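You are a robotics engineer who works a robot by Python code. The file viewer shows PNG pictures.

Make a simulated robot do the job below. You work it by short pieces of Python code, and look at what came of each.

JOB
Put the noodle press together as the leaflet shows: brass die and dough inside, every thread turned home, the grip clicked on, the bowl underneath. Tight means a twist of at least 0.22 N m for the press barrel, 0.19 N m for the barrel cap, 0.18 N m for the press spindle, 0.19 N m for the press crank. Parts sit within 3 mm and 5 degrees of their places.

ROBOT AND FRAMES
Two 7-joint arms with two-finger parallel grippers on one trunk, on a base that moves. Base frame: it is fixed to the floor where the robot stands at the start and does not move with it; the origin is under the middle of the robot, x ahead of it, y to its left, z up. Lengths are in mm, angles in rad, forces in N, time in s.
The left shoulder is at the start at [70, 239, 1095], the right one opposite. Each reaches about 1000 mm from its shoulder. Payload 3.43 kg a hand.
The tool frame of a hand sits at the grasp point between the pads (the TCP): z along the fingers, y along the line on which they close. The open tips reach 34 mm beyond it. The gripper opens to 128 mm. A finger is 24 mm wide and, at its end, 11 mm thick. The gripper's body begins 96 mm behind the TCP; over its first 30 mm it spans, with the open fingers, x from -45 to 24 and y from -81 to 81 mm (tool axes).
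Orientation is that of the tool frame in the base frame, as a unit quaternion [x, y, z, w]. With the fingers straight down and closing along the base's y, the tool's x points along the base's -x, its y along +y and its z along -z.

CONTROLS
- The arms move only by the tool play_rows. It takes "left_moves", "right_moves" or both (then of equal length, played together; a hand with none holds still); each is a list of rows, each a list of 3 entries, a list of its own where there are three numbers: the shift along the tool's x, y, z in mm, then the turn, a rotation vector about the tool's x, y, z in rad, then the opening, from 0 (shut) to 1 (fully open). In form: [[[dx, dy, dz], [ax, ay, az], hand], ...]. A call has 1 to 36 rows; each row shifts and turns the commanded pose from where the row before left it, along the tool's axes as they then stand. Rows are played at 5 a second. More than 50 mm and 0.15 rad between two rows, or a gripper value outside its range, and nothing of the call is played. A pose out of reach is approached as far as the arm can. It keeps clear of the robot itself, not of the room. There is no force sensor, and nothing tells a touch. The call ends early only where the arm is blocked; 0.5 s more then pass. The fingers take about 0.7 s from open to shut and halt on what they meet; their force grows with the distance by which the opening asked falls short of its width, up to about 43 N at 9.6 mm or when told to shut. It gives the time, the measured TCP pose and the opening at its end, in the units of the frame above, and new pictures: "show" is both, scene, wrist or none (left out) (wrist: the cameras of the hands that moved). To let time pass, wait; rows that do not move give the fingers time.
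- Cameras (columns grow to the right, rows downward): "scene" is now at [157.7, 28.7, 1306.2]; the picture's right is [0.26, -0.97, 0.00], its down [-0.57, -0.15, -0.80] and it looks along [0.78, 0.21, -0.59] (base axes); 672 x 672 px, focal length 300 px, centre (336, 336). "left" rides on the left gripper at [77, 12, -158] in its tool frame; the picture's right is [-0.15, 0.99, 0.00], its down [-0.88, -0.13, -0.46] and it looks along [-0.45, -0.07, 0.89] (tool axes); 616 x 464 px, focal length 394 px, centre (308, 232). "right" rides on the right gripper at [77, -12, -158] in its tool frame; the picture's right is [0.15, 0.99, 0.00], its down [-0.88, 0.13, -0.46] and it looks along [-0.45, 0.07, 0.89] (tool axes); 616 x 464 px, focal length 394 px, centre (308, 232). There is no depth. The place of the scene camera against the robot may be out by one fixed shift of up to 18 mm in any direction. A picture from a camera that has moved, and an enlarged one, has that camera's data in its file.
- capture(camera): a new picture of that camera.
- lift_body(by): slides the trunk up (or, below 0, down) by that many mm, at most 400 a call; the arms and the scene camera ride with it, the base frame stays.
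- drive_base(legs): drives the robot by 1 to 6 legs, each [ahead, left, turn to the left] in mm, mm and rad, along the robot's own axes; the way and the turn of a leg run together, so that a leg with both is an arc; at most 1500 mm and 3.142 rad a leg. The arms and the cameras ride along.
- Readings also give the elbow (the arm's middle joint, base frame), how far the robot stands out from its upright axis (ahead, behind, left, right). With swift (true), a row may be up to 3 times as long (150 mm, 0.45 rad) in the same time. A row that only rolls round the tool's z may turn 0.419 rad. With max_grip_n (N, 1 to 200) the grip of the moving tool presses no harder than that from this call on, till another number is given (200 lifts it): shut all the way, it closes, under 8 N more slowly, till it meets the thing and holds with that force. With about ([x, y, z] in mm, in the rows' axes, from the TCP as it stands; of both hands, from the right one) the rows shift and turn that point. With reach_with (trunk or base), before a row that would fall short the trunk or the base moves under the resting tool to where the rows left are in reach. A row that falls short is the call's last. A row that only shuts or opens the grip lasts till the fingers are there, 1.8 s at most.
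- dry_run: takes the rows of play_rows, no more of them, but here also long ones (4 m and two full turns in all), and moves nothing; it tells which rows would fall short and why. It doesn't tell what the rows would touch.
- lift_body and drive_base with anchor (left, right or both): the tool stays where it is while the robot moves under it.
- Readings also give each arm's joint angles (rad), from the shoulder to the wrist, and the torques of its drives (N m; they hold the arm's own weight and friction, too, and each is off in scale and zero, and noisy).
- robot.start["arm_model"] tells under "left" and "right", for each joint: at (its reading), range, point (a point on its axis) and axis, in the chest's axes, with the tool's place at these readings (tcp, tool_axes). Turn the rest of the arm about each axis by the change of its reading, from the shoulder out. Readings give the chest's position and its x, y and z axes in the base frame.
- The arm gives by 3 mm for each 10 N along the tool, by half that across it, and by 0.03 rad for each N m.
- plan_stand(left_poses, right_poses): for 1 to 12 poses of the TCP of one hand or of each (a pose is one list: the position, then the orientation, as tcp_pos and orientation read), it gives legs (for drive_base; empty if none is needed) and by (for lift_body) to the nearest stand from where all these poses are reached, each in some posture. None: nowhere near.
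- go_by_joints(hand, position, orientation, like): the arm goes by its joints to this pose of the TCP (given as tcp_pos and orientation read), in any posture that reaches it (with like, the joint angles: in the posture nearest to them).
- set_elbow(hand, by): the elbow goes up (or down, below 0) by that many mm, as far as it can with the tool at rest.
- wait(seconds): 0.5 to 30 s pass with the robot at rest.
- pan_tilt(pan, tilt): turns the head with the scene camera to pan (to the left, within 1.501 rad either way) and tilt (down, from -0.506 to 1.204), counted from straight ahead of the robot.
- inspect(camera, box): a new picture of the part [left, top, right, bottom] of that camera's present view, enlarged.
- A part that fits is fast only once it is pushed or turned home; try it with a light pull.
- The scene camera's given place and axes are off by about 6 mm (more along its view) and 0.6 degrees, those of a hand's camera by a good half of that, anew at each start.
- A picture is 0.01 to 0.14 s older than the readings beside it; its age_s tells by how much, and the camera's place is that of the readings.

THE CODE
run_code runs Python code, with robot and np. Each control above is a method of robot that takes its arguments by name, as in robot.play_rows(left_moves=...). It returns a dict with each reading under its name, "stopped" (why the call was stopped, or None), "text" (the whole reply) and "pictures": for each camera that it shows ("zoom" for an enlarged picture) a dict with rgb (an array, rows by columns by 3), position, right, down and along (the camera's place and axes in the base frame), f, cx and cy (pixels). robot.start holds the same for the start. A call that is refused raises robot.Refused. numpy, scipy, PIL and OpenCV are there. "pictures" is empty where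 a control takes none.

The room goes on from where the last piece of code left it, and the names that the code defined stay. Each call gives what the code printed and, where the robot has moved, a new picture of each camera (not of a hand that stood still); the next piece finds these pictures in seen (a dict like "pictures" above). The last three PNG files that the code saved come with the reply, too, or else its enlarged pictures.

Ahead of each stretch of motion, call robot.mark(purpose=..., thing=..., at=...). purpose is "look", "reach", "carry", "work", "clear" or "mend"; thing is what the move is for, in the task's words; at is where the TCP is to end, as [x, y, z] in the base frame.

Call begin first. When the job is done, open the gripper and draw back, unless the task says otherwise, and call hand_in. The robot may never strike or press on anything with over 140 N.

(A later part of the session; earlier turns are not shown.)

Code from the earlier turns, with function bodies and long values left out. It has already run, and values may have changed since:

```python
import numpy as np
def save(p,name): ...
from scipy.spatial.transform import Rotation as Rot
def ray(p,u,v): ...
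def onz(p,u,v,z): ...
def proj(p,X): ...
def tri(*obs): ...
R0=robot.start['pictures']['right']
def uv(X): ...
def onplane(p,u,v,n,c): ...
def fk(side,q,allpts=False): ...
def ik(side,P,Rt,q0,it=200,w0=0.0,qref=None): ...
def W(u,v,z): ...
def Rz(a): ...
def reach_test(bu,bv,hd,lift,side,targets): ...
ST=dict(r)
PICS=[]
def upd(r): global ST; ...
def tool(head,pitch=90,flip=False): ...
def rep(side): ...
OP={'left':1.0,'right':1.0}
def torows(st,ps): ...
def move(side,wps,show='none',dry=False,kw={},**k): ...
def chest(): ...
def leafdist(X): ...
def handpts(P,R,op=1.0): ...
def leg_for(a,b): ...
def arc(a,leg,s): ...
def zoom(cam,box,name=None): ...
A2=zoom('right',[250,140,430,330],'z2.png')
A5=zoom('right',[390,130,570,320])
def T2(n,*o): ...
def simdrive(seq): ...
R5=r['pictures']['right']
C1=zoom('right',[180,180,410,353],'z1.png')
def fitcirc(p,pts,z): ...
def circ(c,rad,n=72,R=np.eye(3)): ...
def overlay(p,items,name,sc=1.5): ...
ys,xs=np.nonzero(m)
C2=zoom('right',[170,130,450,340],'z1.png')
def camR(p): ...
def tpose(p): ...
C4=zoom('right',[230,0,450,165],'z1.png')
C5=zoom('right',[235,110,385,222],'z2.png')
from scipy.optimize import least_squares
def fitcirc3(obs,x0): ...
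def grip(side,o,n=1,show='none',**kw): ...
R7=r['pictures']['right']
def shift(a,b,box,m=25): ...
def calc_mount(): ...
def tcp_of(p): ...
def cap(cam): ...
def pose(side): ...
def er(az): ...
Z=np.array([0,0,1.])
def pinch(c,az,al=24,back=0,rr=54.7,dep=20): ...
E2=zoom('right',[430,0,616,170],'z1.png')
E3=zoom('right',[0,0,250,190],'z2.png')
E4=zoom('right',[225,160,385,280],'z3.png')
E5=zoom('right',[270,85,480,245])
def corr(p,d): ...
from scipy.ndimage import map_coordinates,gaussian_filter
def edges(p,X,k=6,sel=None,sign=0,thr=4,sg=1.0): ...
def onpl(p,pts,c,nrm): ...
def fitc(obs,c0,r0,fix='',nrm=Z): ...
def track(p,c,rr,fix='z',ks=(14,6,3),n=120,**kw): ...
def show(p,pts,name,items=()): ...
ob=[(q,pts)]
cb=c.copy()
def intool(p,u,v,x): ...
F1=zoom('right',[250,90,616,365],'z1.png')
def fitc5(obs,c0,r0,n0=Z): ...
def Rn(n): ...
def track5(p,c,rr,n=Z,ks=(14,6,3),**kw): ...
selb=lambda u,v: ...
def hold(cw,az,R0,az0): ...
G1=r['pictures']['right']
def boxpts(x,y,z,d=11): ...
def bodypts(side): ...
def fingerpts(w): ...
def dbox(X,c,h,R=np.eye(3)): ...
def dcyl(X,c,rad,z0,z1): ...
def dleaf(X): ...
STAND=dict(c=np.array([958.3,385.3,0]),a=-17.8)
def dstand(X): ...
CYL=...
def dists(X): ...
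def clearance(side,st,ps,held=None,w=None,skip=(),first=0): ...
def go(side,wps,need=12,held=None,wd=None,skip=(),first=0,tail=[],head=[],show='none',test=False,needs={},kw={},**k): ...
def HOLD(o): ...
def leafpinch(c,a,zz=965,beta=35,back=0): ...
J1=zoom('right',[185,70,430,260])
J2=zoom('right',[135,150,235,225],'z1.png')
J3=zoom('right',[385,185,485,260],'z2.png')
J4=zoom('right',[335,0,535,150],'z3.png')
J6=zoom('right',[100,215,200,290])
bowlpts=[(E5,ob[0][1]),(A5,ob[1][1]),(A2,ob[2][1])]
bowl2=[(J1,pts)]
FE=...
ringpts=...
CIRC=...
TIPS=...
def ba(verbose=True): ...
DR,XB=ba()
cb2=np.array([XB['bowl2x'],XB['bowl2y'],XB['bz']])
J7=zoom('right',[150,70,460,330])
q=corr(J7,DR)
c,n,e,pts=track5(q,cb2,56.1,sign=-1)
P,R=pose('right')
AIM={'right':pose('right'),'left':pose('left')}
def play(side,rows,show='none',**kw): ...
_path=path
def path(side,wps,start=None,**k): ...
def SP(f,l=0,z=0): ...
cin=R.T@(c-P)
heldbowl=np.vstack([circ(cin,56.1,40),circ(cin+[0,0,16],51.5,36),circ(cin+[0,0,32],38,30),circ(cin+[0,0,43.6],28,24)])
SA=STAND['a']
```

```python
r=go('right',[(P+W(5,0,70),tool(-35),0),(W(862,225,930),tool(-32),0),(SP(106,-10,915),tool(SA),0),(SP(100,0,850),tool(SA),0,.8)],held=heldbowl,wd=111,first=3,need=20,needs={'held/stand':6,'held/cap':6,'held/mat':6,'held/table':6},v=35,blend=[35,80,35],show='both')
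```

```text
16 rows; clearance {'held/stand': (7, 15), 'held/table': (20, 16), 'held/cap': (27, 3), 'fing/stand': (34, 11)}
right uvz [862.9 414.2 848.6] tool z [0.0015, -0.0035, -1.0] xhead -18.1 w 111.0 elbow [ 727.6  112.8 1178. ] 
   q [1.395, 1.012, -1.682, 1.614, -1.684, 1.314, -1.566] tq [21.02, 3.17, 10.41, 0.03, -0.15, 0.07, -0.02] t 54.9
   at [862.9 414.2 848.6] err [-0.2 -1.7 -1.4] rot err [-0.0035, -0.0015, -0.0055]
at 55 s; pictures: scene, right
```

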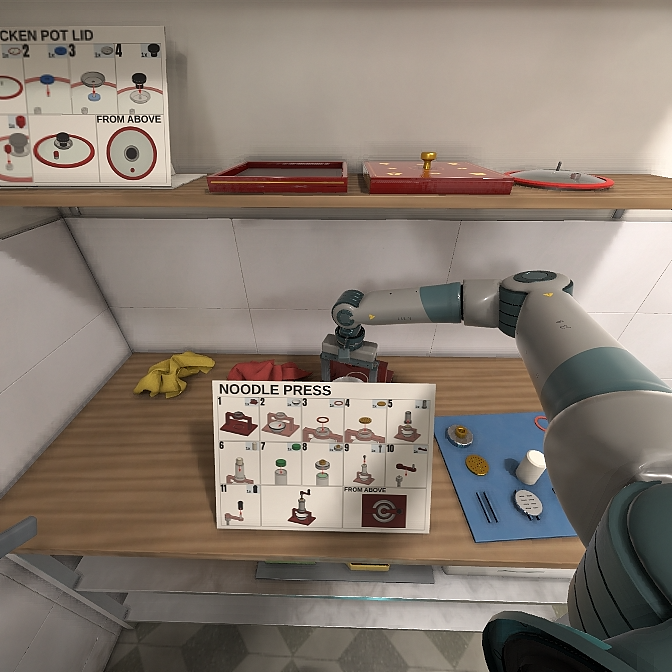

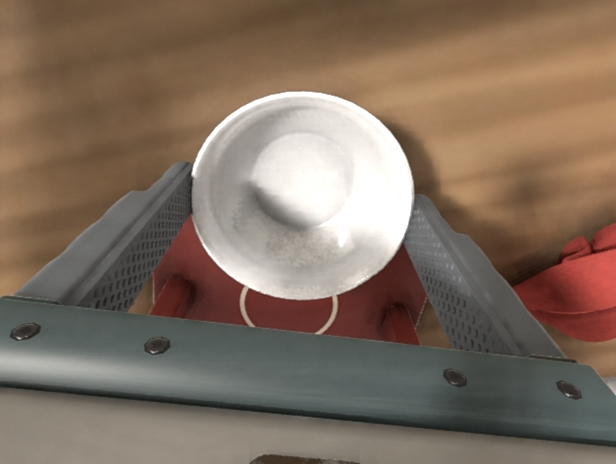

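```python
K0=r['pictures']['right'];K1=zoom('right',[215,255,365,367])
def ringedges(p,c,sel=None,ks=(12,5,3)):
    q=corr(p,DR);g=q['rgb'].astype(float)
    # centre line of the pale ring: brightest green along the normal
    out=[];X=circ(c,34,90);a=proj(q,circ(c,28,90));b=proj(q,circ(c,40,90));im=gaussian_filter(g[...,1],.7)
    for A_,B_ in zip(a,b):
        t=np.linspace(0,1,81)[:,None];L=A_*(1-t)+B_*t
        if L.min()<2 or L[:,0].max()>613 or L[:,1].max()>461 or (sel and not sel(*L[40])):continue
        pr=map_coordinates(im,[L[:,1]-.5,L[:,0]-.5],order=1);base=np.median(pr);w_=np.clip(pr-base-.4*(pr.max()-base),0,None)
        if pr.max()-base>35 and max(pr[0],pr[-1])<base+20: out.append((L*w_[:,None]).sum(0)/w_.sum())
    return np.array(out)
c0=W(961,387,778)
rg=[(K1,ringedges(K1,c0)),(G1,ringedges(G1,c0,sel=lambda u,v:u>352))]
for p,pt in rg: print(len(pt),[ (uv(a),round(b,2),round(e,2)) for a,b,e in [fitc([(corr(p,DR),pt)],c0,34,'z')]])
a,b,e=fitc([(corr(p,DR),pt) for p,pt in rg],c0,34);print('now',uv(a),b,e)
c0=W(964,386,778)
rg0=[(C1,ringedges(C1,c0)),(C5,ringedges(C5,c0)),(C4,ringedges(C4,c0)),(R7,ringedges(R7,c0))]
for p,pt in rg0: print(len(pt),[ (uv(a),round(b,2),round(e,2)) for a,b,e in [fitc([(corr(p,DR),pt)],c0,34,'z')]] if len(pt)>5 else '')
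a,b,e=fitc([(corr(p,DR),pt) for p,pt in rg0 if len(pt)],c0,34);print('before',uv(a),b,e)
show(corr(K1,DR),rg[0][1],'z1.png')
```

```text
33 [(array([959.1, 386.7, 778. ]), np.float64(34.35), 0.02)]
61 [(array([958. , 386.2, 778. ]), np.float64(34.22), 0.04)]
now [959.8 386.6 776.1] 34.547078478267586 0.07041262925702085
66 [(array([963.6, 386.8, 778. ]), np.float64(34.38), 0.03)]
30 [(array([965.4, 388.4, 778. ]), np.float64(35.8), 0.12)]
17 [(array([965.6, 386.8, 778. ]), np.float64(34.64), 0.12)]
41 [(array([963.6, 386.5, 778. ]), np.float64(34.2), 0.05)]
before [964.1 386.5 777.2] 34.45668339627609 0.10005955395536859
at 55 s; pictures: z1.png
```

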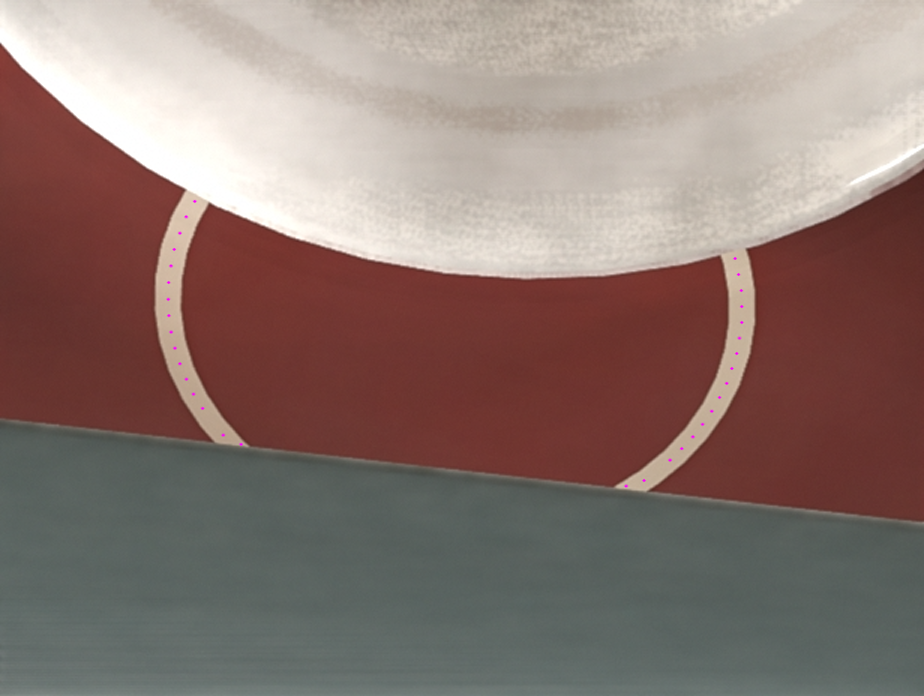

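```python
STAND['c']=np.array([959.5,386.6,0])
def dstand(X):
    Y=(X-STAND['c'])@Rz(np.radians(STAND['a']))
    return np.min([dbox(Y,np.array([0,0,770]),np.array([76,96,7])),dbox(Y,np.array([0,0,853]),np.array([12.5,86,7])),dbox(Y,np.array([0,79.5,817]),np.array([12.5,6.5,40])),dbox(Y,np.array([0,-79.5,817]),np.array([12.5,6.5,40])),dcyl(Y,np.zeros(3),40,846,860),dcyl(Y,np.zeros(3),29,860,877)],0)
def dists(X):
    D=dict(leaflet=dleaf(X),stand=dstand(X),shelf=dbox(X,np.array([978,430,1398]),np.array([122,740,89])),wall=1088-X[:,0],table=dbox(X,np.array([795,430,745]),np.array([302,735,18])),mat=dbox(X,np.array([697,-35,765]),np.array([150,221,3]),Rz(np.radians(4.6))))
    for n,(u,v,rad,z0,z1) in CYL.items(): D[n]=dcyl(X,np.array([u,v,0]),rad,z0,z1)
    return D
P,R=pose('right');er_=P-AIM['right'][0]
robot.mark(purpose='carry',thing='bowl',at=SP(30,0,838).tolist())
r=go('right',[(SP(30,0,847)-er_,tool(SA),0),(SP(30,0,837.3)-er_,tool(SA),0,.35)],held=heldbowl,wd=111,need=20,needs={'held/stand':-3,'fing/stand':3,'held/table':6},v=22,blend=8,show='wrist')
K2=zoom('right',[150,70,460,330]);q=corr(K2,DR);P,R=pose('right');c,n,e,pts=track5(q,P+R@cin,56.1,sign=-1);print(uv(c),np.round(uv(n),3).tolist(),e,'in hand',R.T@(c-P))
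```

```text
6 rows; clearance {'held/stand': (0, 6), 'fing/stand': (6, 6), 'held/table': (14, 6)}
right uvz [932.2 397.5 836.7] tool z [-0.0008, -0.0031, -1.0] xhead -18.0 w 111.0 elbow [ 732.8  137.3 1164.3] 
   q [1.374, 0.962, -1.658, 1.34, -1.628, 1.306, -1.796] tq [22.9, 2.81, 9.55, -1.16, 0.12, -0.02, 0.11] t 56.5
   at [932.2 397.5 836.7] err [ 1.  0. -2.] rot err [-0.0031, 0.0008, -0.0037]
[930.8 397.7 818.6] [-0.003, 0.004, 1.0] 0.03613349157017609 in hand [ 1.4 -0.1 18.1]
at 56 s; pictures: scene, right, 161_zoom.png
```

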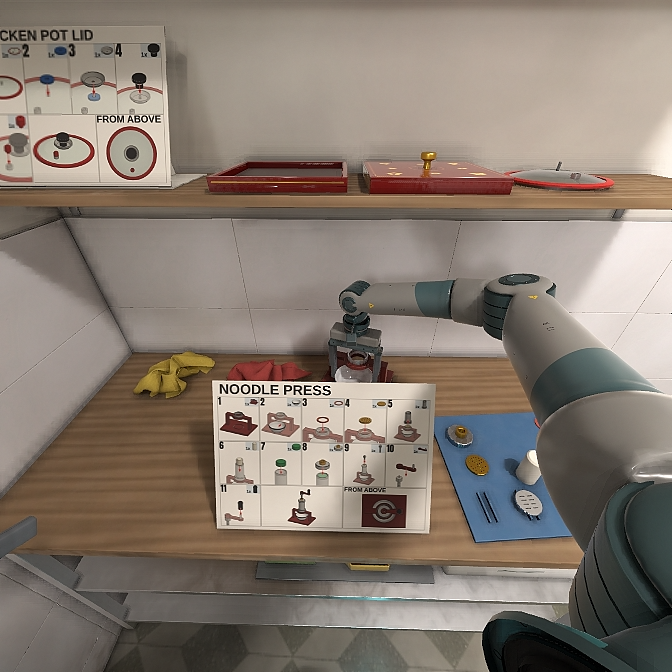

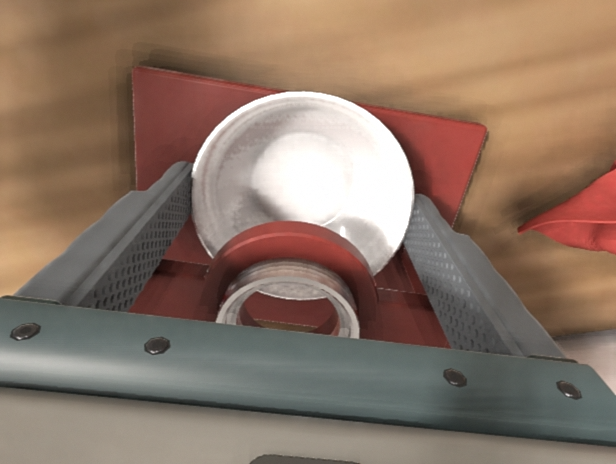

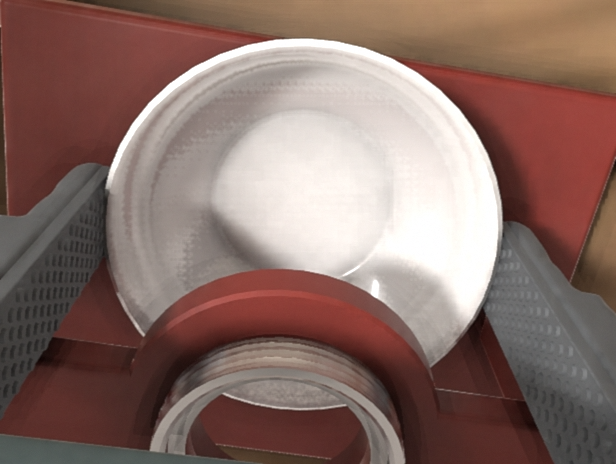

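```python
cbn=c.copy();d_=cbn-SP(0);f0=-d_@er(SA);l0=d_@er(SA+90);print(f0,l0)
CYL['bowl']=(*uv(cbn)[:2],56.1,777,819)
play('right',[[[0,0,2],[0,0,0],0],HOLD(1)])
robot.mark(purpose='reach',thing='bowl (near rim, to slide it under the bridge)',at=SP(f0+68,l0,838).tolist())
r=go('right',[(SP(f0+32,l0,838),tool(SA),.96),(SP(f0+56,l0,838),tool(SA),.74),(SP(f0+68,l0,838),tool(SA),.44,.45)],need=15,needs={'fing/bowl':2,'fing/stand':4},v=22,blend=0,show='wrist')
K3=zoom('right',[170,150,440,350]);q=corr(K3,DR);c,rr,e,pts=track(q,cbn,56.1,fix='r',sign=-1);print(uv(c),e);show(q,pts,'z1.png',[circ(c,56.1)])
```

```text
30.695223701567038 1.8419291373447955
6 rows; clearance {'fing/bowl': (6, 5), 'fing/stand': (9, 1), 'fing/table': (40, 1)}
right uvz [867.1 418.  836.6] tool z [-0.0039, -0.0059, -1.0] xhead -18.1 w 74.9 elbow [ 730.3  120.6 1168.6] 
   q [1.381, 0.993, -1.691, 1.58, -1.682, 1.292, -1.578] tq [21.51, 2.14, 9.8, -0.51, 0.01, 0.09, 0.14] t 58.9
   at [865.8 419.6 835. ] err [-0.3  1.1 -3. ] rot err [-0.0019, 0.0018, -0.0055]
[932.  396.8 816.5] 0.17088390219129224
at 59 s; pictures: scene, right, z1.png
```

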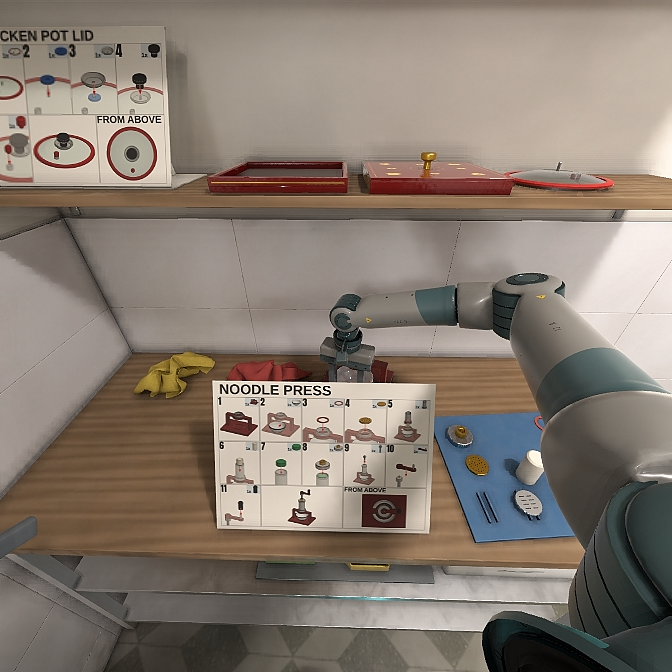

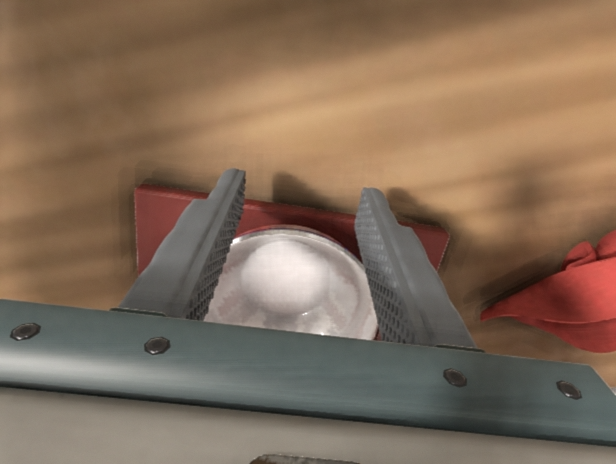

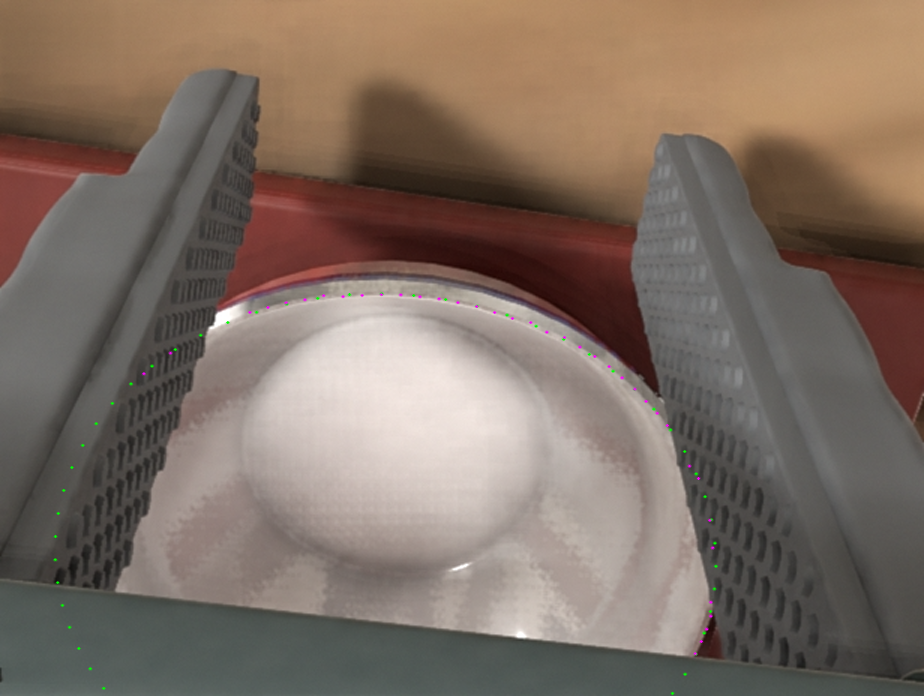

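```python
def err(side='right'): return pose(side)[0]-AIM[side][0]
def fl(X): d=X-SP(0);return np.array([-d@er(SA),d@er(SA+90),X[2]])
e_=err();CYL.pop('bowl')
robot.mark(purpose='work',thing='bowl (slide under the bridge)',at=SP(61,0,835).tolist())
r=go('right',[(SP(75,0.5,835)-e_,tool(SA),.44),(SP(62,0,835)-e_,tool(SA),.44,.6)],need=8,v=9,blend=0,show='wrist')
P,R=pose('right');print(fl(P),ST['right_width'])
K4=zoom('right',[190,170,430,350],'z1.png');K5=zoom('scene',[320,335,395,395],'z2.png')
```

```text
7 rows; clearance {'fing/stand': (16, 7)}
right uvz [899.8 403.6 835.9] tool z [-0.0033, -0.0022, -1.0] xhead -18.1 w 56.7 elbow [ 730.5  125.9 1170.8] 
   q [1.379, 0.986, -1.677, 1.464, -1.649, 1.297, -1.693] tq [22.59, 3.73, 9.68, -0.64, -0.18, 0.02, 0.1] t 61.2
   at [899.8 403.6 835.9] err [-1.1 -0.8 -2.1] rot err [-0.0022, 0.0033, -0.0057]
[ 62.1  -2.1 835.9] 56.7
at 61 s; pictures: scene, right, z1.png, z2.png
```

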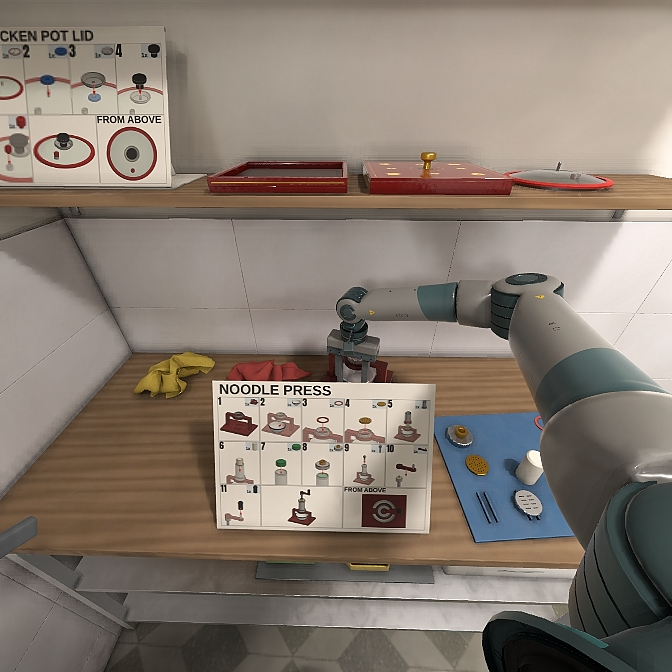

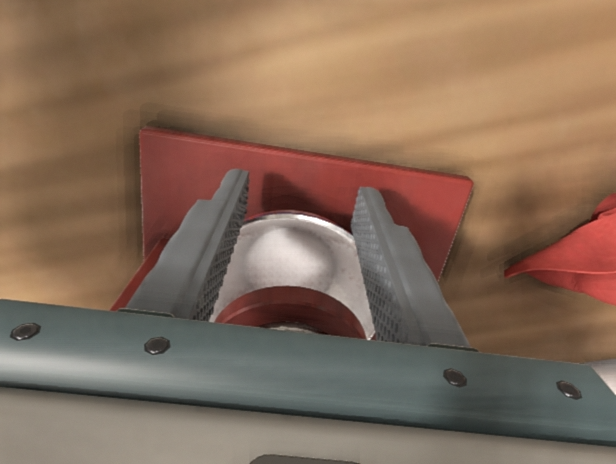

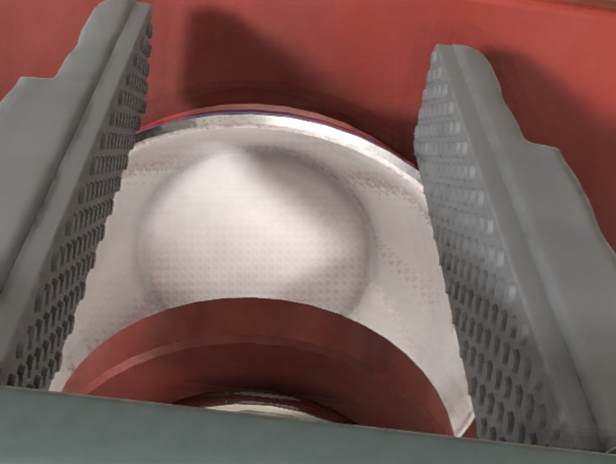

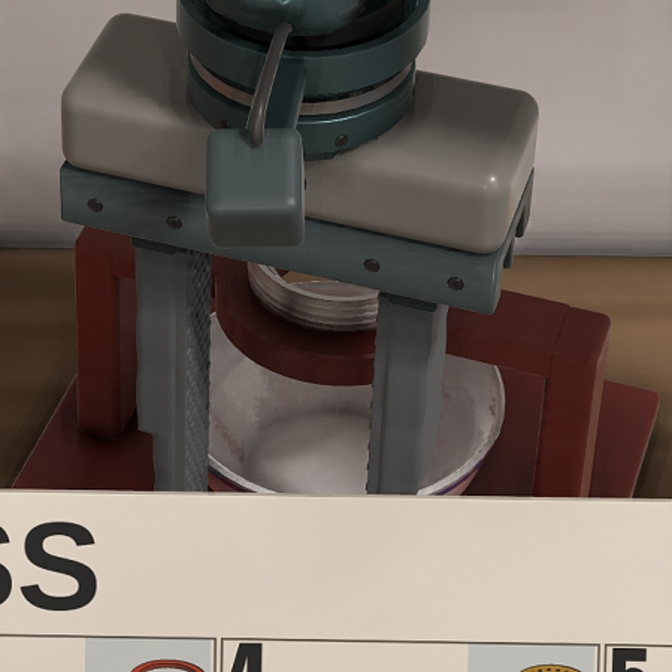

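```python
def arcpts(p,c,rr,sel,sign,ks=(10,5,3),fix='zr'):
    for k in ks:
        pts=edges(p,circ(c,rr,240),k,sel=sel,sign=sign);c,rr,e=fitc([(p,pts)],c,rr,fix)
    return c,rr,e,pts
q3=corr(K3,DR);q4=corr(K4,DR)
c3,_,e3,p3=arcpts(q3,SP(30.7,1.8,812),55.3,lambda u,v:150<u<425 and v<270,-1);print('stripe edge before',fl(c3),e3)
c4,_,e4,p4=arcpts(q4,SP(1.6,-2,812),55.3,lambda u,v:145<u<410 and v<200,-1);print('stripe edge now',fl(c4),e4,'-> bowl',fl(c4-c3+SP(30.7,1.8,0)))
show(q4,p4,'z1.png');show(q3,p3,'z2.png')
for z in (845,847,849):
    cr,_,e,pr=arcpts(q4,SP(0,0,z),40,lambda u,v:80<u<440 and v<400,1);print('ring underside',fl(cr),e)
# scene: ring top edge and bowl rim
Pk=[(216,290),(240,329),(290,352),(340,360)]
cs,_,e,ps_=arcpts(K5,SP(0,0,818),56.1,lambda u,v:(u>450 and v>365) or (215<u<262 and v>440),-1,ks=(30,10,4));print('scene bowl',fl(cs),e)
cs2,_,e,ps2=arcpts(K5,SP(0,0,847),40,lambda u,v:(225<u<370 and v>335),1,ks=(30,10,4));print('scene ring',fl(cs2),e)
show(K5,np.vstack([ps_,ps2]),'z3.png',[circ(cs,56.1),circ(cs2,40)])
```

```text
stripe edge before [ 30.5   1.5 812. ] 0.14586164802700097
stripe edge now [  2.2  -2.4 812. ] 0.057941758515568154 -> bowl [ 2.4 -2.1  0. ]
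ring underside [  0.1   2.  845. ] 0.2145221441380194
ring underside [  1.2   2.1 847. ] 0.2109024201871108
ring underside [ -1.7  -0.2 849. ] 0.04633521366038451
scene bowl [  2.4 -13.4 818. ] 0.18221786445177557
scene ring [ -7.   -8.3 847. ] 0.026862143659439397
at 61 s; pictures: z1.png, z2.png, z3.png
```

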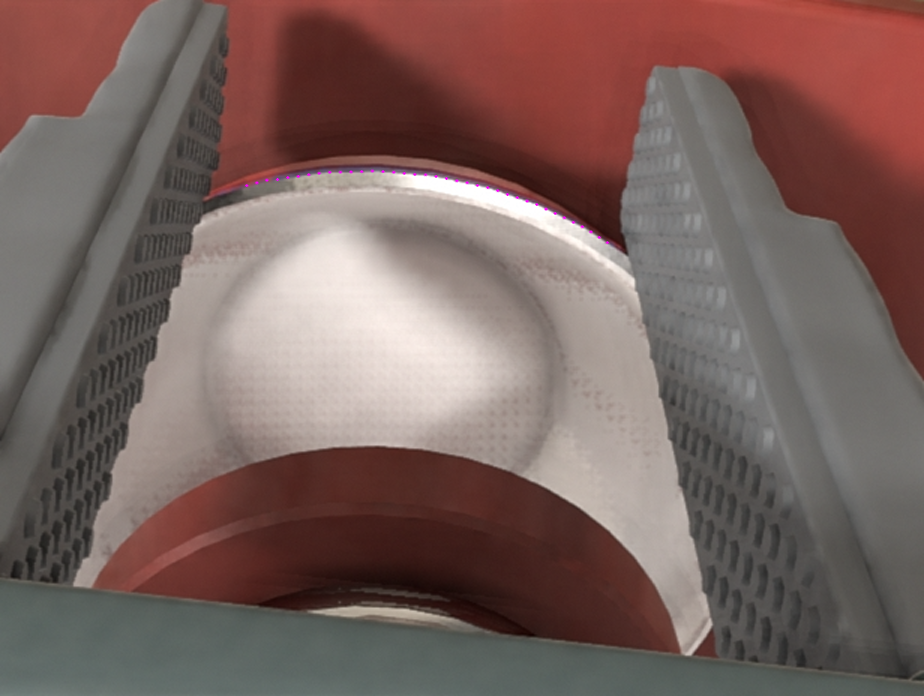

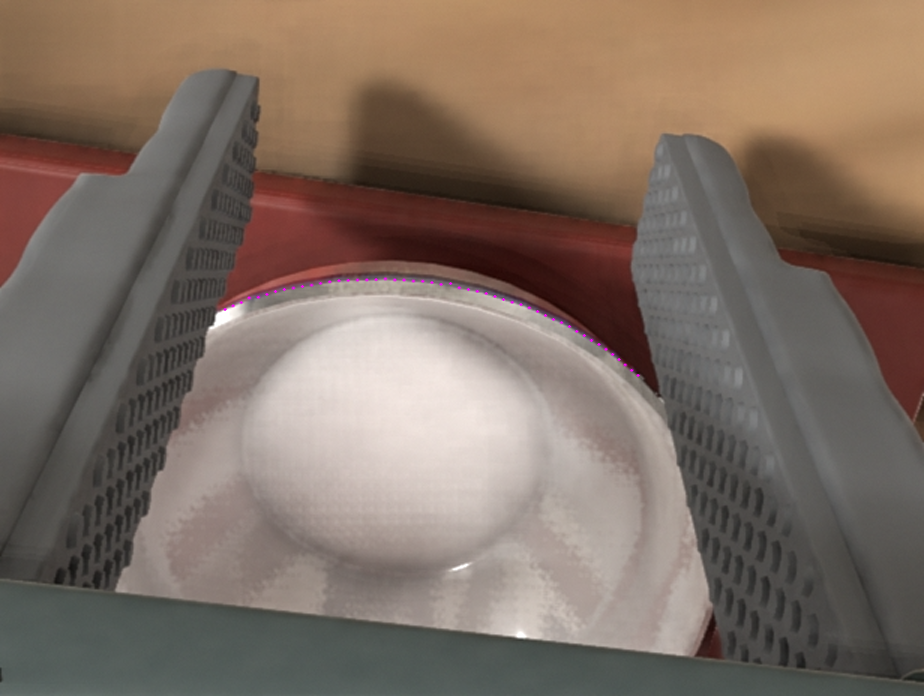

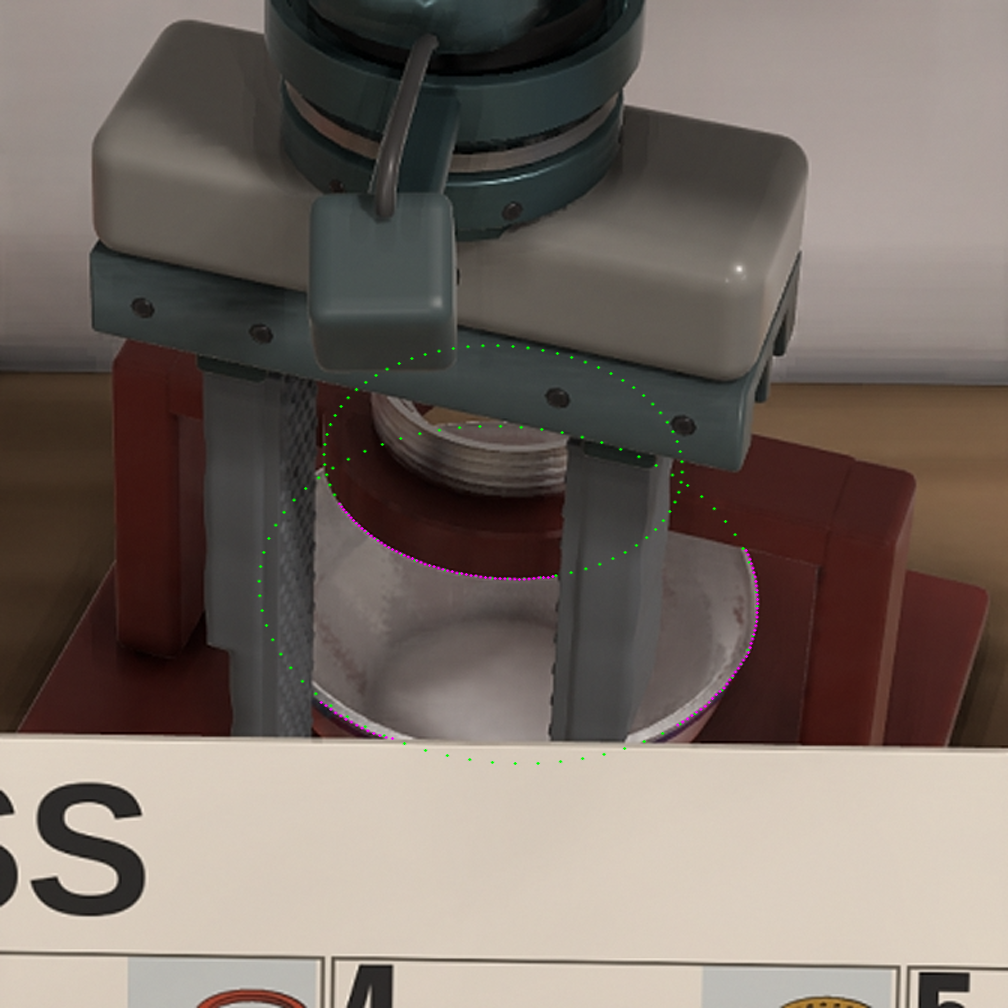

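```python
Pa=AIM['right'][0]+er(SA)*2.0+er(SA+90)*2.6
r=go('right',[(Pa,None,.44)],need=8,n=2,show='wrist');print(fl(pose('right')[0]))
K6=zoom('right',[190,170,430,350]);q4=corr(K6,DR)
c4,_,e4,p4=arcpts(q4,SP(0,0,812),55.3,lambda u,v:145<u<410 and v<200,-1);print('bowl',fl(c4-c3+SP(30.7,1.8,0)),e4)
cr,_,e,pr=arcpts(q4,SP(0,0,846.3),40,lambda u,v:80<u<440 and v<400,-1 if 0 else 0,ks=(8,4,3));print('ring',fl(cr),e);show(q4,np.vstack([p4,pr]),'z1.png')
```

```text
2 rows; clearance {'fing/stand': (14, 2)}
right uvz [902.2 406.5 835.7] tool z [-0.003, -0.0021, -1.0] xhead -18.0 w 56.7 elbow [ 730.   128.3 1167.8] 
   q [1.377, 0.979, -1.676, 1.449, -1.649, 1.297, -1.7] tq [20.57, 2.85, 10.42, 0.03, -0.19, 0.04, 0.15] t 62.0
   at [902.2 406.5 835.7] err [-1.3  0.2 -2.3] rot err [-0.0021, 0.003, -0.004]
[ 60.6   1.4 835.7]
bowl [-0.1  0.4  0. ] 0.07434032907828225
ring [ -0.2  -0.8 846.3] 0.1053296006444242
at 62 s; pictures: scene, z1.png
```

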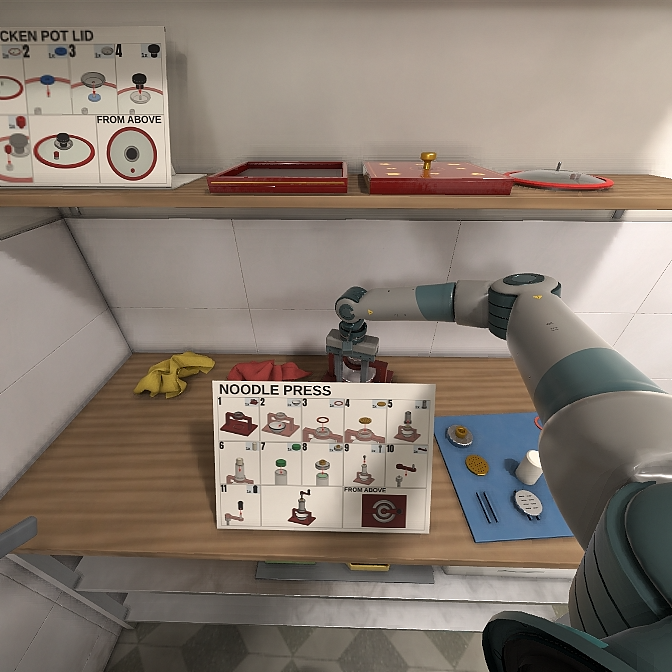

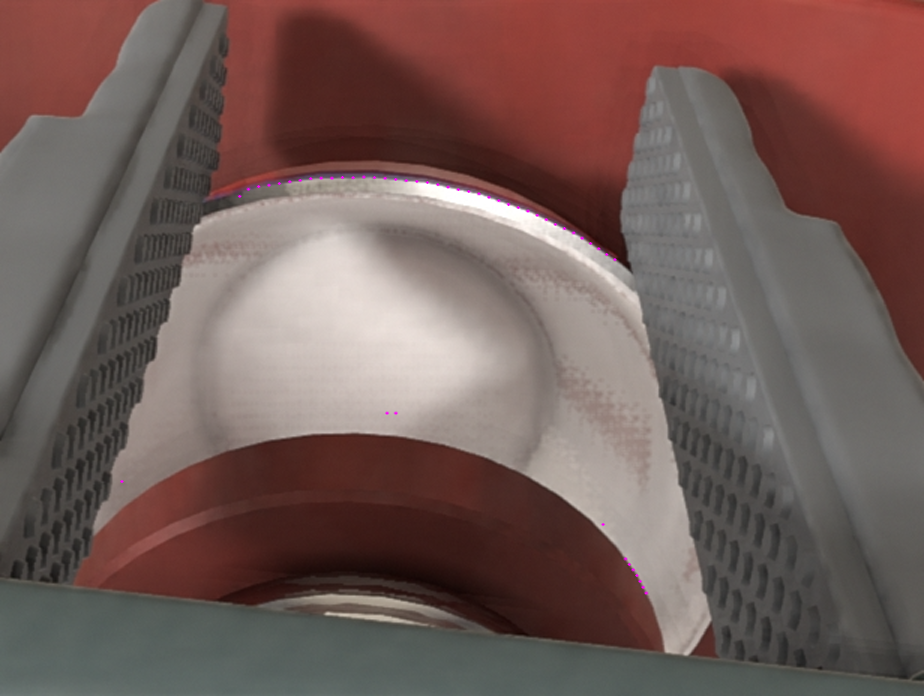

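```python
CYL['bowl']=(959.5,386.6,56.1,777,819)
q=corr(J6,DR);g0=W(803,-113,770)
cg,rr,e,pts=track(corr(A2,DR),g0,26,sign=[-1,.3,.7],ks=(10,4,3));print('gasket A2',uv(cg),rr,e)
robot.mark(purpose='clear',thing='bowl',at=SP(72,0,900).tolist())
robot.mark(purpose='reach',thing='gasket',at=(cg+Z*32).tolist())
r=go('right',[(SP(72,0,845),tool(SA),.44,.5),(SP(72,-15,930),tool(SA),.5),(W(850,170,935),tool(-20),.54),(cg+Z*120,tool(-22),.54),(cg+Z*72,tool(-22),.54,.7)],need=15,needs={'fing/bowl':-2,'fing/stand':10},blend=[8,40,100,40],show='both')
```

```text
gasket A2 [ 808.8 -107.6  770. ] 25.934703179268386 0.2023434320370434
17 rows; clearance {'fing/bowl': (1, 1), 'fing/stand': (17, 1), 'fing/spindle': (23, 17), 'fing/mat': (40, 17)}
right uvz [ 807.2 -107.1  840.1] tool z [-0.0057, -0.0058, -1.0] xhead -22.0 w 69.1 elbow [ 503.4 -145.6 1221.9] 
   q [1.438, 1.841, -1.901, 1.468, -1.485, 1.126, -2.517] tq [-1.07, 4.55, 9.65, -1.46, -0.19, 0.16, 0.06] t 66.6
   at [ 807.2 -107.1  840.1] err [-1.5  0.5 -1.9] rot err [-0.0058, 0.0057, -0.0005]
at 67 s; pictures: scene, right
```

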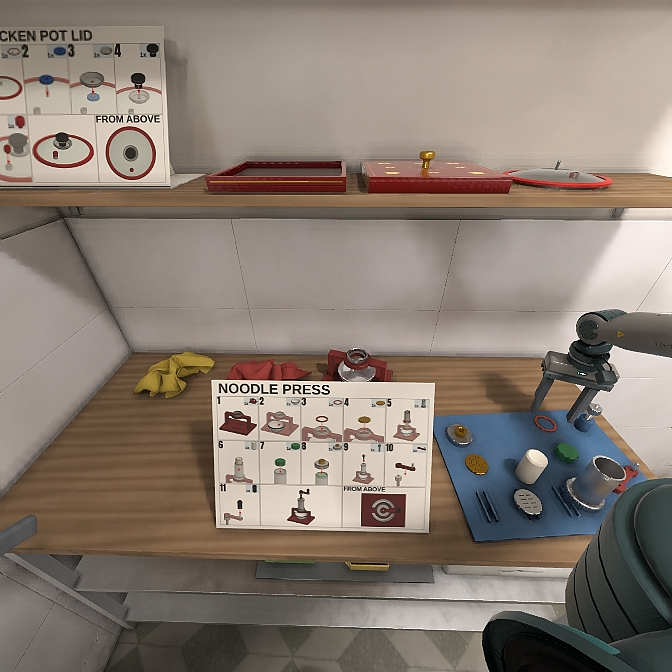

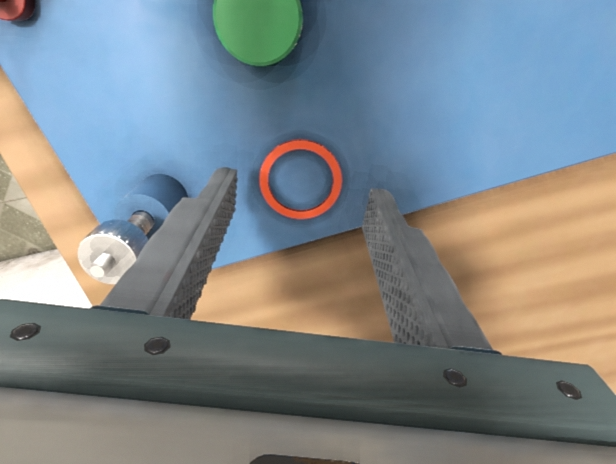

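```python
M0=r['pictures']['right'];M1=zoom('right',[240,135,360,225],'z1.png');M2=zoom('right',[60,160,210,300],'z2.png');M3=zoom('scene',[325,335,390,390],'z3.png');M4=zoom('right',[195,0,320,90])
```

```text
at 67 s; pictures: z1.png, z2.png, z3.png
```

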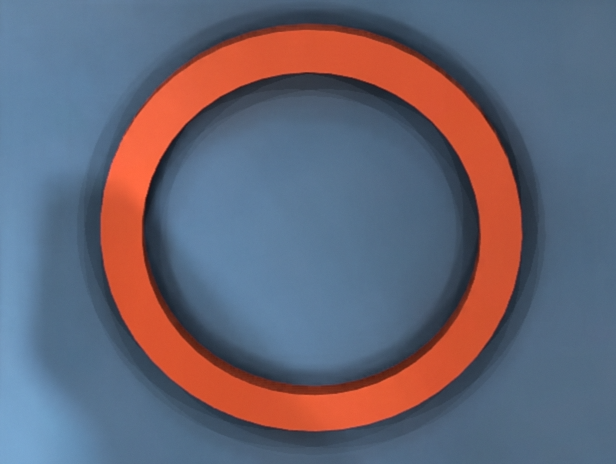

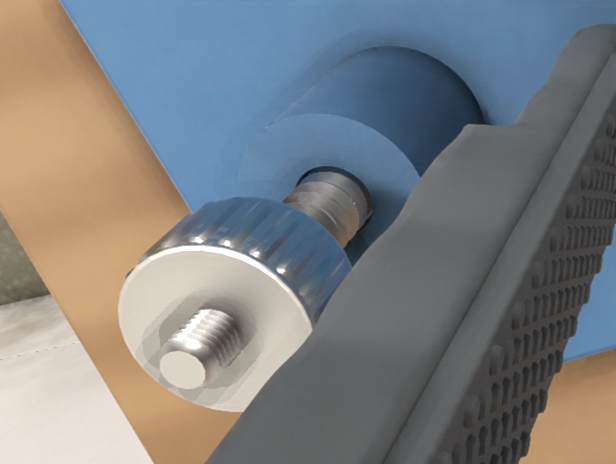

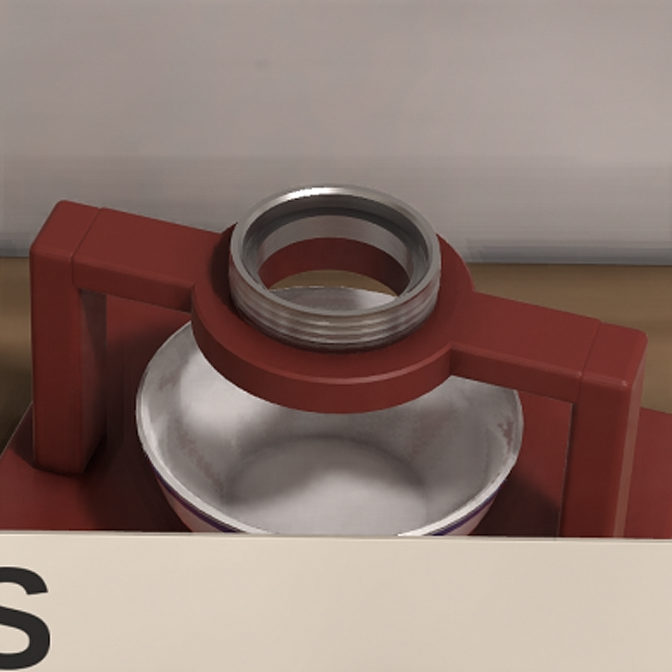

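```python
red=np.array([-1,0,.4])
obsg=[]
for p,sel in ((M1,None),(A2,None),(J6,lambda u,v:u>330 or v>340),([x for x in PICS if x['cam']=='right' and abs(x['st']['time_s']-33.9)<.05][0],lambda u,v:u<240)):
    q=corr(p,DR);c,rr,e,pts=track(q,cg,25.5,sign=red,ks=(max(6,int(q['f']/100)),4,3),sel=sel);print(len(pts),uv(c),round(rr,2),e);obsg.append((q,pts))
c,rr,e=fitc(obsg,cg,25.5);print('gasket',uv(c),rr,e);cg=c;rg_=rr
q=corr(M1,DR);c,ri,e,pts=track(q,cg,20.5,sign=-red);print('inner',uv(c),ri,e)
print('thickness',[(z,round(float(np.linalg.norm(onz(q,311,386,z)[:2]-cg[:2])),2)) for z in cg[2]-np.array([2,3,4,5])])
q=corr(C5,DR);cc=W(964.1,386.5,0)
for nm,r0,z0,sg in (('rim outer',28.7,877,-1),('seat inner',20.5,871,1)):
    for z in (z0-2,z0,z0+2):
        c,rr,e,pts=track(q,cc+Z*z,r0,sign=sg,ks=(12,5,3),sel=(lambda u,v:v>170) if sg<0 else (lambda u,v:v<200));print(nm,uv(c),round(rr,2),round(e,2))
overlay(q,[circ(cc+Z*877,28.7),circ(cc+Z*877,26.3),circ(cc+Z*871,25.5),circ(cc+Z*871,20.5),circ(cc+Z*862,39.7)],'z1.png')
```

```text
120 [ 809.1 -109.3  770. ] 25.66 0.023501533493488935
120 [ 809.1 -107.5  770. ] 25.76 0.020132249488435505
58 [ 808.5 -108.5  770. ] 25.58 0.012790254765542741
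72 [ 809.6 -109.1  770. ] 25.93 0.08330949410656885
gasket [ 808.  -107.9  771.6] 25.725067301532313 0.3322857894555735
inner [ 808.6 -109.1  771.6] 20.468764985653937 0.005288149998390779
thickness [(np.float64(769.5517295636237), 21.03), (np.float64(768.5517295636237), 21.47), (np.float64(767.5517295636237), 21.9), (np.float64(766.5517295636237), 22.34)]
rim outer [964.6 385.7 875. ] 29.66 0.04
rim outer [964.7 386.3 877. ] 29.4 0.04
rim outer [964.8 386.9 879. ] 29.15 0.04
seat inner [964.7 385.7 869. ] 22.11 0.02
seat inner [964.8 386.3 871. ] 21.92 0.01
seat inner [964.9 386.9 873. ] 21.74 0.02
at 67 s; pictures: z1.png
```

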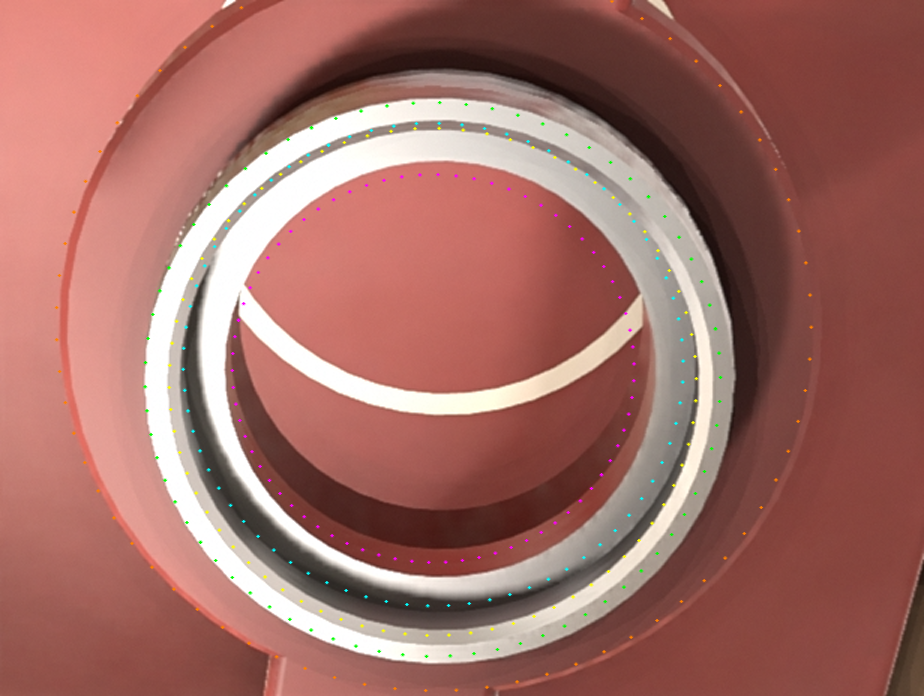

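```python
def comp(P,R,side='right',rot=True):
    """aim that should bring the measured pose to P,R, given the present tracking error"""
    Pm,Rm=pose(side);Pa,Ra=AIM[side]
    return P-(Pm-Pa),((Rm@Ra.T).T@R if rot else R)
cg=W(808.8,-109.2,771)
robot.mark(purpose='reach',thing='gasket',at=W(808.8,-109.2,801).tolist())
Pt,Rt=comp(W(808.8,-109.2,800.2),tool(-22))
r=go('right',[(Pt+Z*9,Rt,.5),(Pt,Rt,.47,.3)],need=12,needs={'fing/mat':-4,'fing/table':-1},v=18,blend=0,show='wrist')
M5=zoom('right',[200,140,410,290],'z1.png');q=corr(M5,DR);P,R=pose('right')
c,rr,e,pts=track(q,cg,25.55,fix='r',sign=red);print(uv(c),e,'in hand',R.T@(c-P))
c,rr,e,pts=track(q,cg,20.47,fix='r',sign=-red);print(uv(c),e,'in hand',R.T@(c-P))
```

```text
5 rows; clearance {'fing/mat': (0, 5), 'fing/table': (5, 5), 'fing/spindle': (23, 1), 'body/spindle': (36, 5)}
right uvz [ 805.7 -110.9  801.5] tool z [-0.0024, 0.0047, -1.0] xhead -22.0 w 60.1 elbow [ 518.4 -140.6 1217.6] 
   q [1.422, 1.798, -2.009, 1.414, -1.426, 1.0, -2.552] tq [0.99, 4.15, 8.97, -2.14, -0.13, 0.04, 0.13] t 68.4
   at [ 805.7 -110.9  801.5] err [-4.6 -1.2 -0.6] rot err [-0.0011, 0.0082, -0.001]
[ 806.9 -109.3  770.8] 0.016804516959021853 in hand [-0.7  1.8 30.7]
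[ 807.  -109.3  770.8] 0.005994117277023037 in hand [-0.8  1.8 30.7]
at 68 s; pictures: scene, right, z1.png
```

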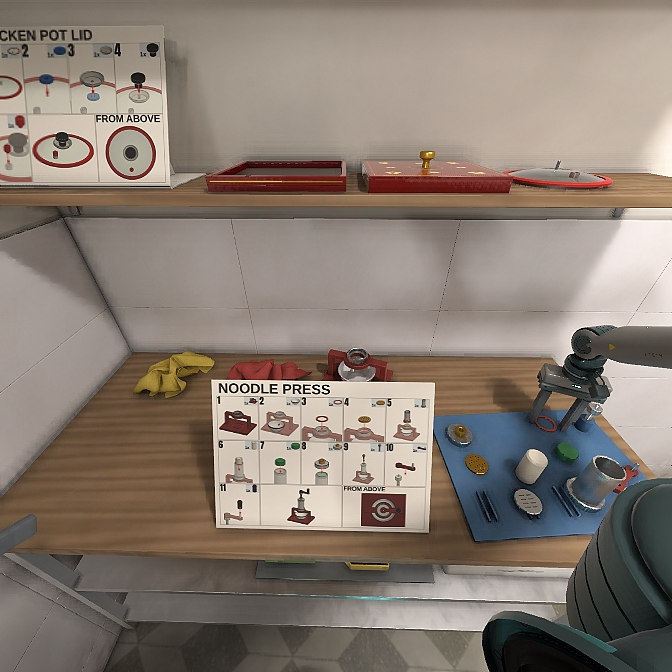

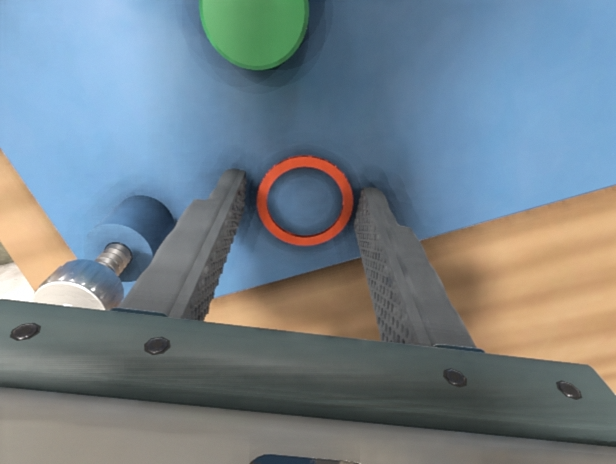

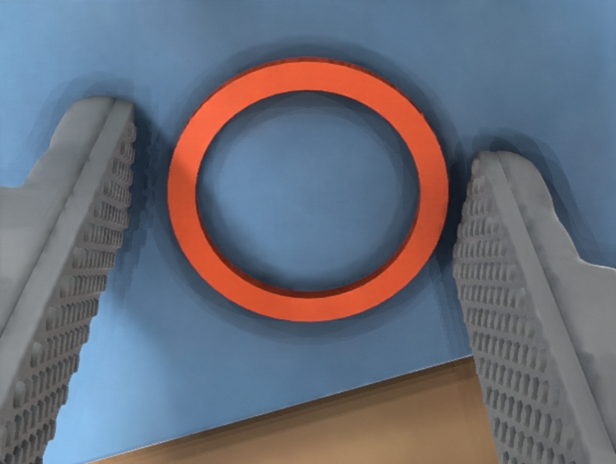

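```python
r=play('right',[HOLD(0)],'wrist');rep('right')
def inhand(p,c0,rr,sign,ks=(10,4,3),five=False,sel=None):
    q=corr(p,DR);P,R=tcp_of(p)
    if five:
        c,n,e,pts=track5(q,P+R@c0,rr,n=-R[:,2],sign=sign,ks=ks,sel=sel);return R.T@(c-P),R.T@n,e
    c,_,e,pts=track(q,P+R@c0,rr,fix='r',sign=sign,ks=ks,sel=sel);return R.T@(c-P),e
M6=zoom('right',[200,140,410,290]);print(inhand(M6,np.array([-.7,0,30.7]),20.47,-red,five=True))
ok=48<ST['right_width']<53
if ok:
    robot.mark(purpose='carry',thing='gasket',at=SP(0,0,913).tolist())
    P=AIM['right'][0]
    r=go('right',[(P+Z*45,tool(-22),0,.7),(W(850,60,925),tool(-20),0),(SP(15,-70,950),tool(SA),0),(SP(0,0,930),tool(SA),0,.6)],wd=51,first=3,need=15,blend=[25,100,35],show='both')
    M7=zoom('right',[200,110,410,290],'z1.png');print(inhand(M7,np.array([-.7,0,30.7]),20.47,-red,five=True))
```

```text
right uvz [ 806.7 -111.7  801.8] tool z [0.0008, 0.003, -1.0] xhead -22.1 w 49.1 elbow [ 516.4 -141.2 1213.8] 
   q [1.443, 1.801, -2.021, 1.417, -1.435, 1.004, -2.548] tq [-0.01, 3.19, 8.46, -2.3, -0.29, 0.12, 0.24] t 69.6
(array([ 0.4, -0.1, 28.3]), array([ 0., -0., -1.]), 0.02054444115242049)
16 rows; clearance {'fing/stand': (19, 16)}
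right uvz [958.6 386.1 928. ] tool z [-0.0007, -0.0025, -1.0] xhead -17.9 w 49.1 elbow [ 734.9  130.2 1207.7] 
   q [1.541, 0.977, -1.672, 1.295, -1.555, 1.445, -1.871] tq [22.53, 0.31, 10.26, -0.37, -0.02, 0.03, 0.05] t 73.4
   at [958.6 386.1 928. ] err [-0.9 -0.5 -2. ] rot err [-0.0025, 0.0007, -0.0025]
(array([ 0.3,  0.1, 30.2]), array([-0.1, -0. , -1. ]), 0.04747748197120316)
at 73 s; pictures: scene, right, z1.png
```

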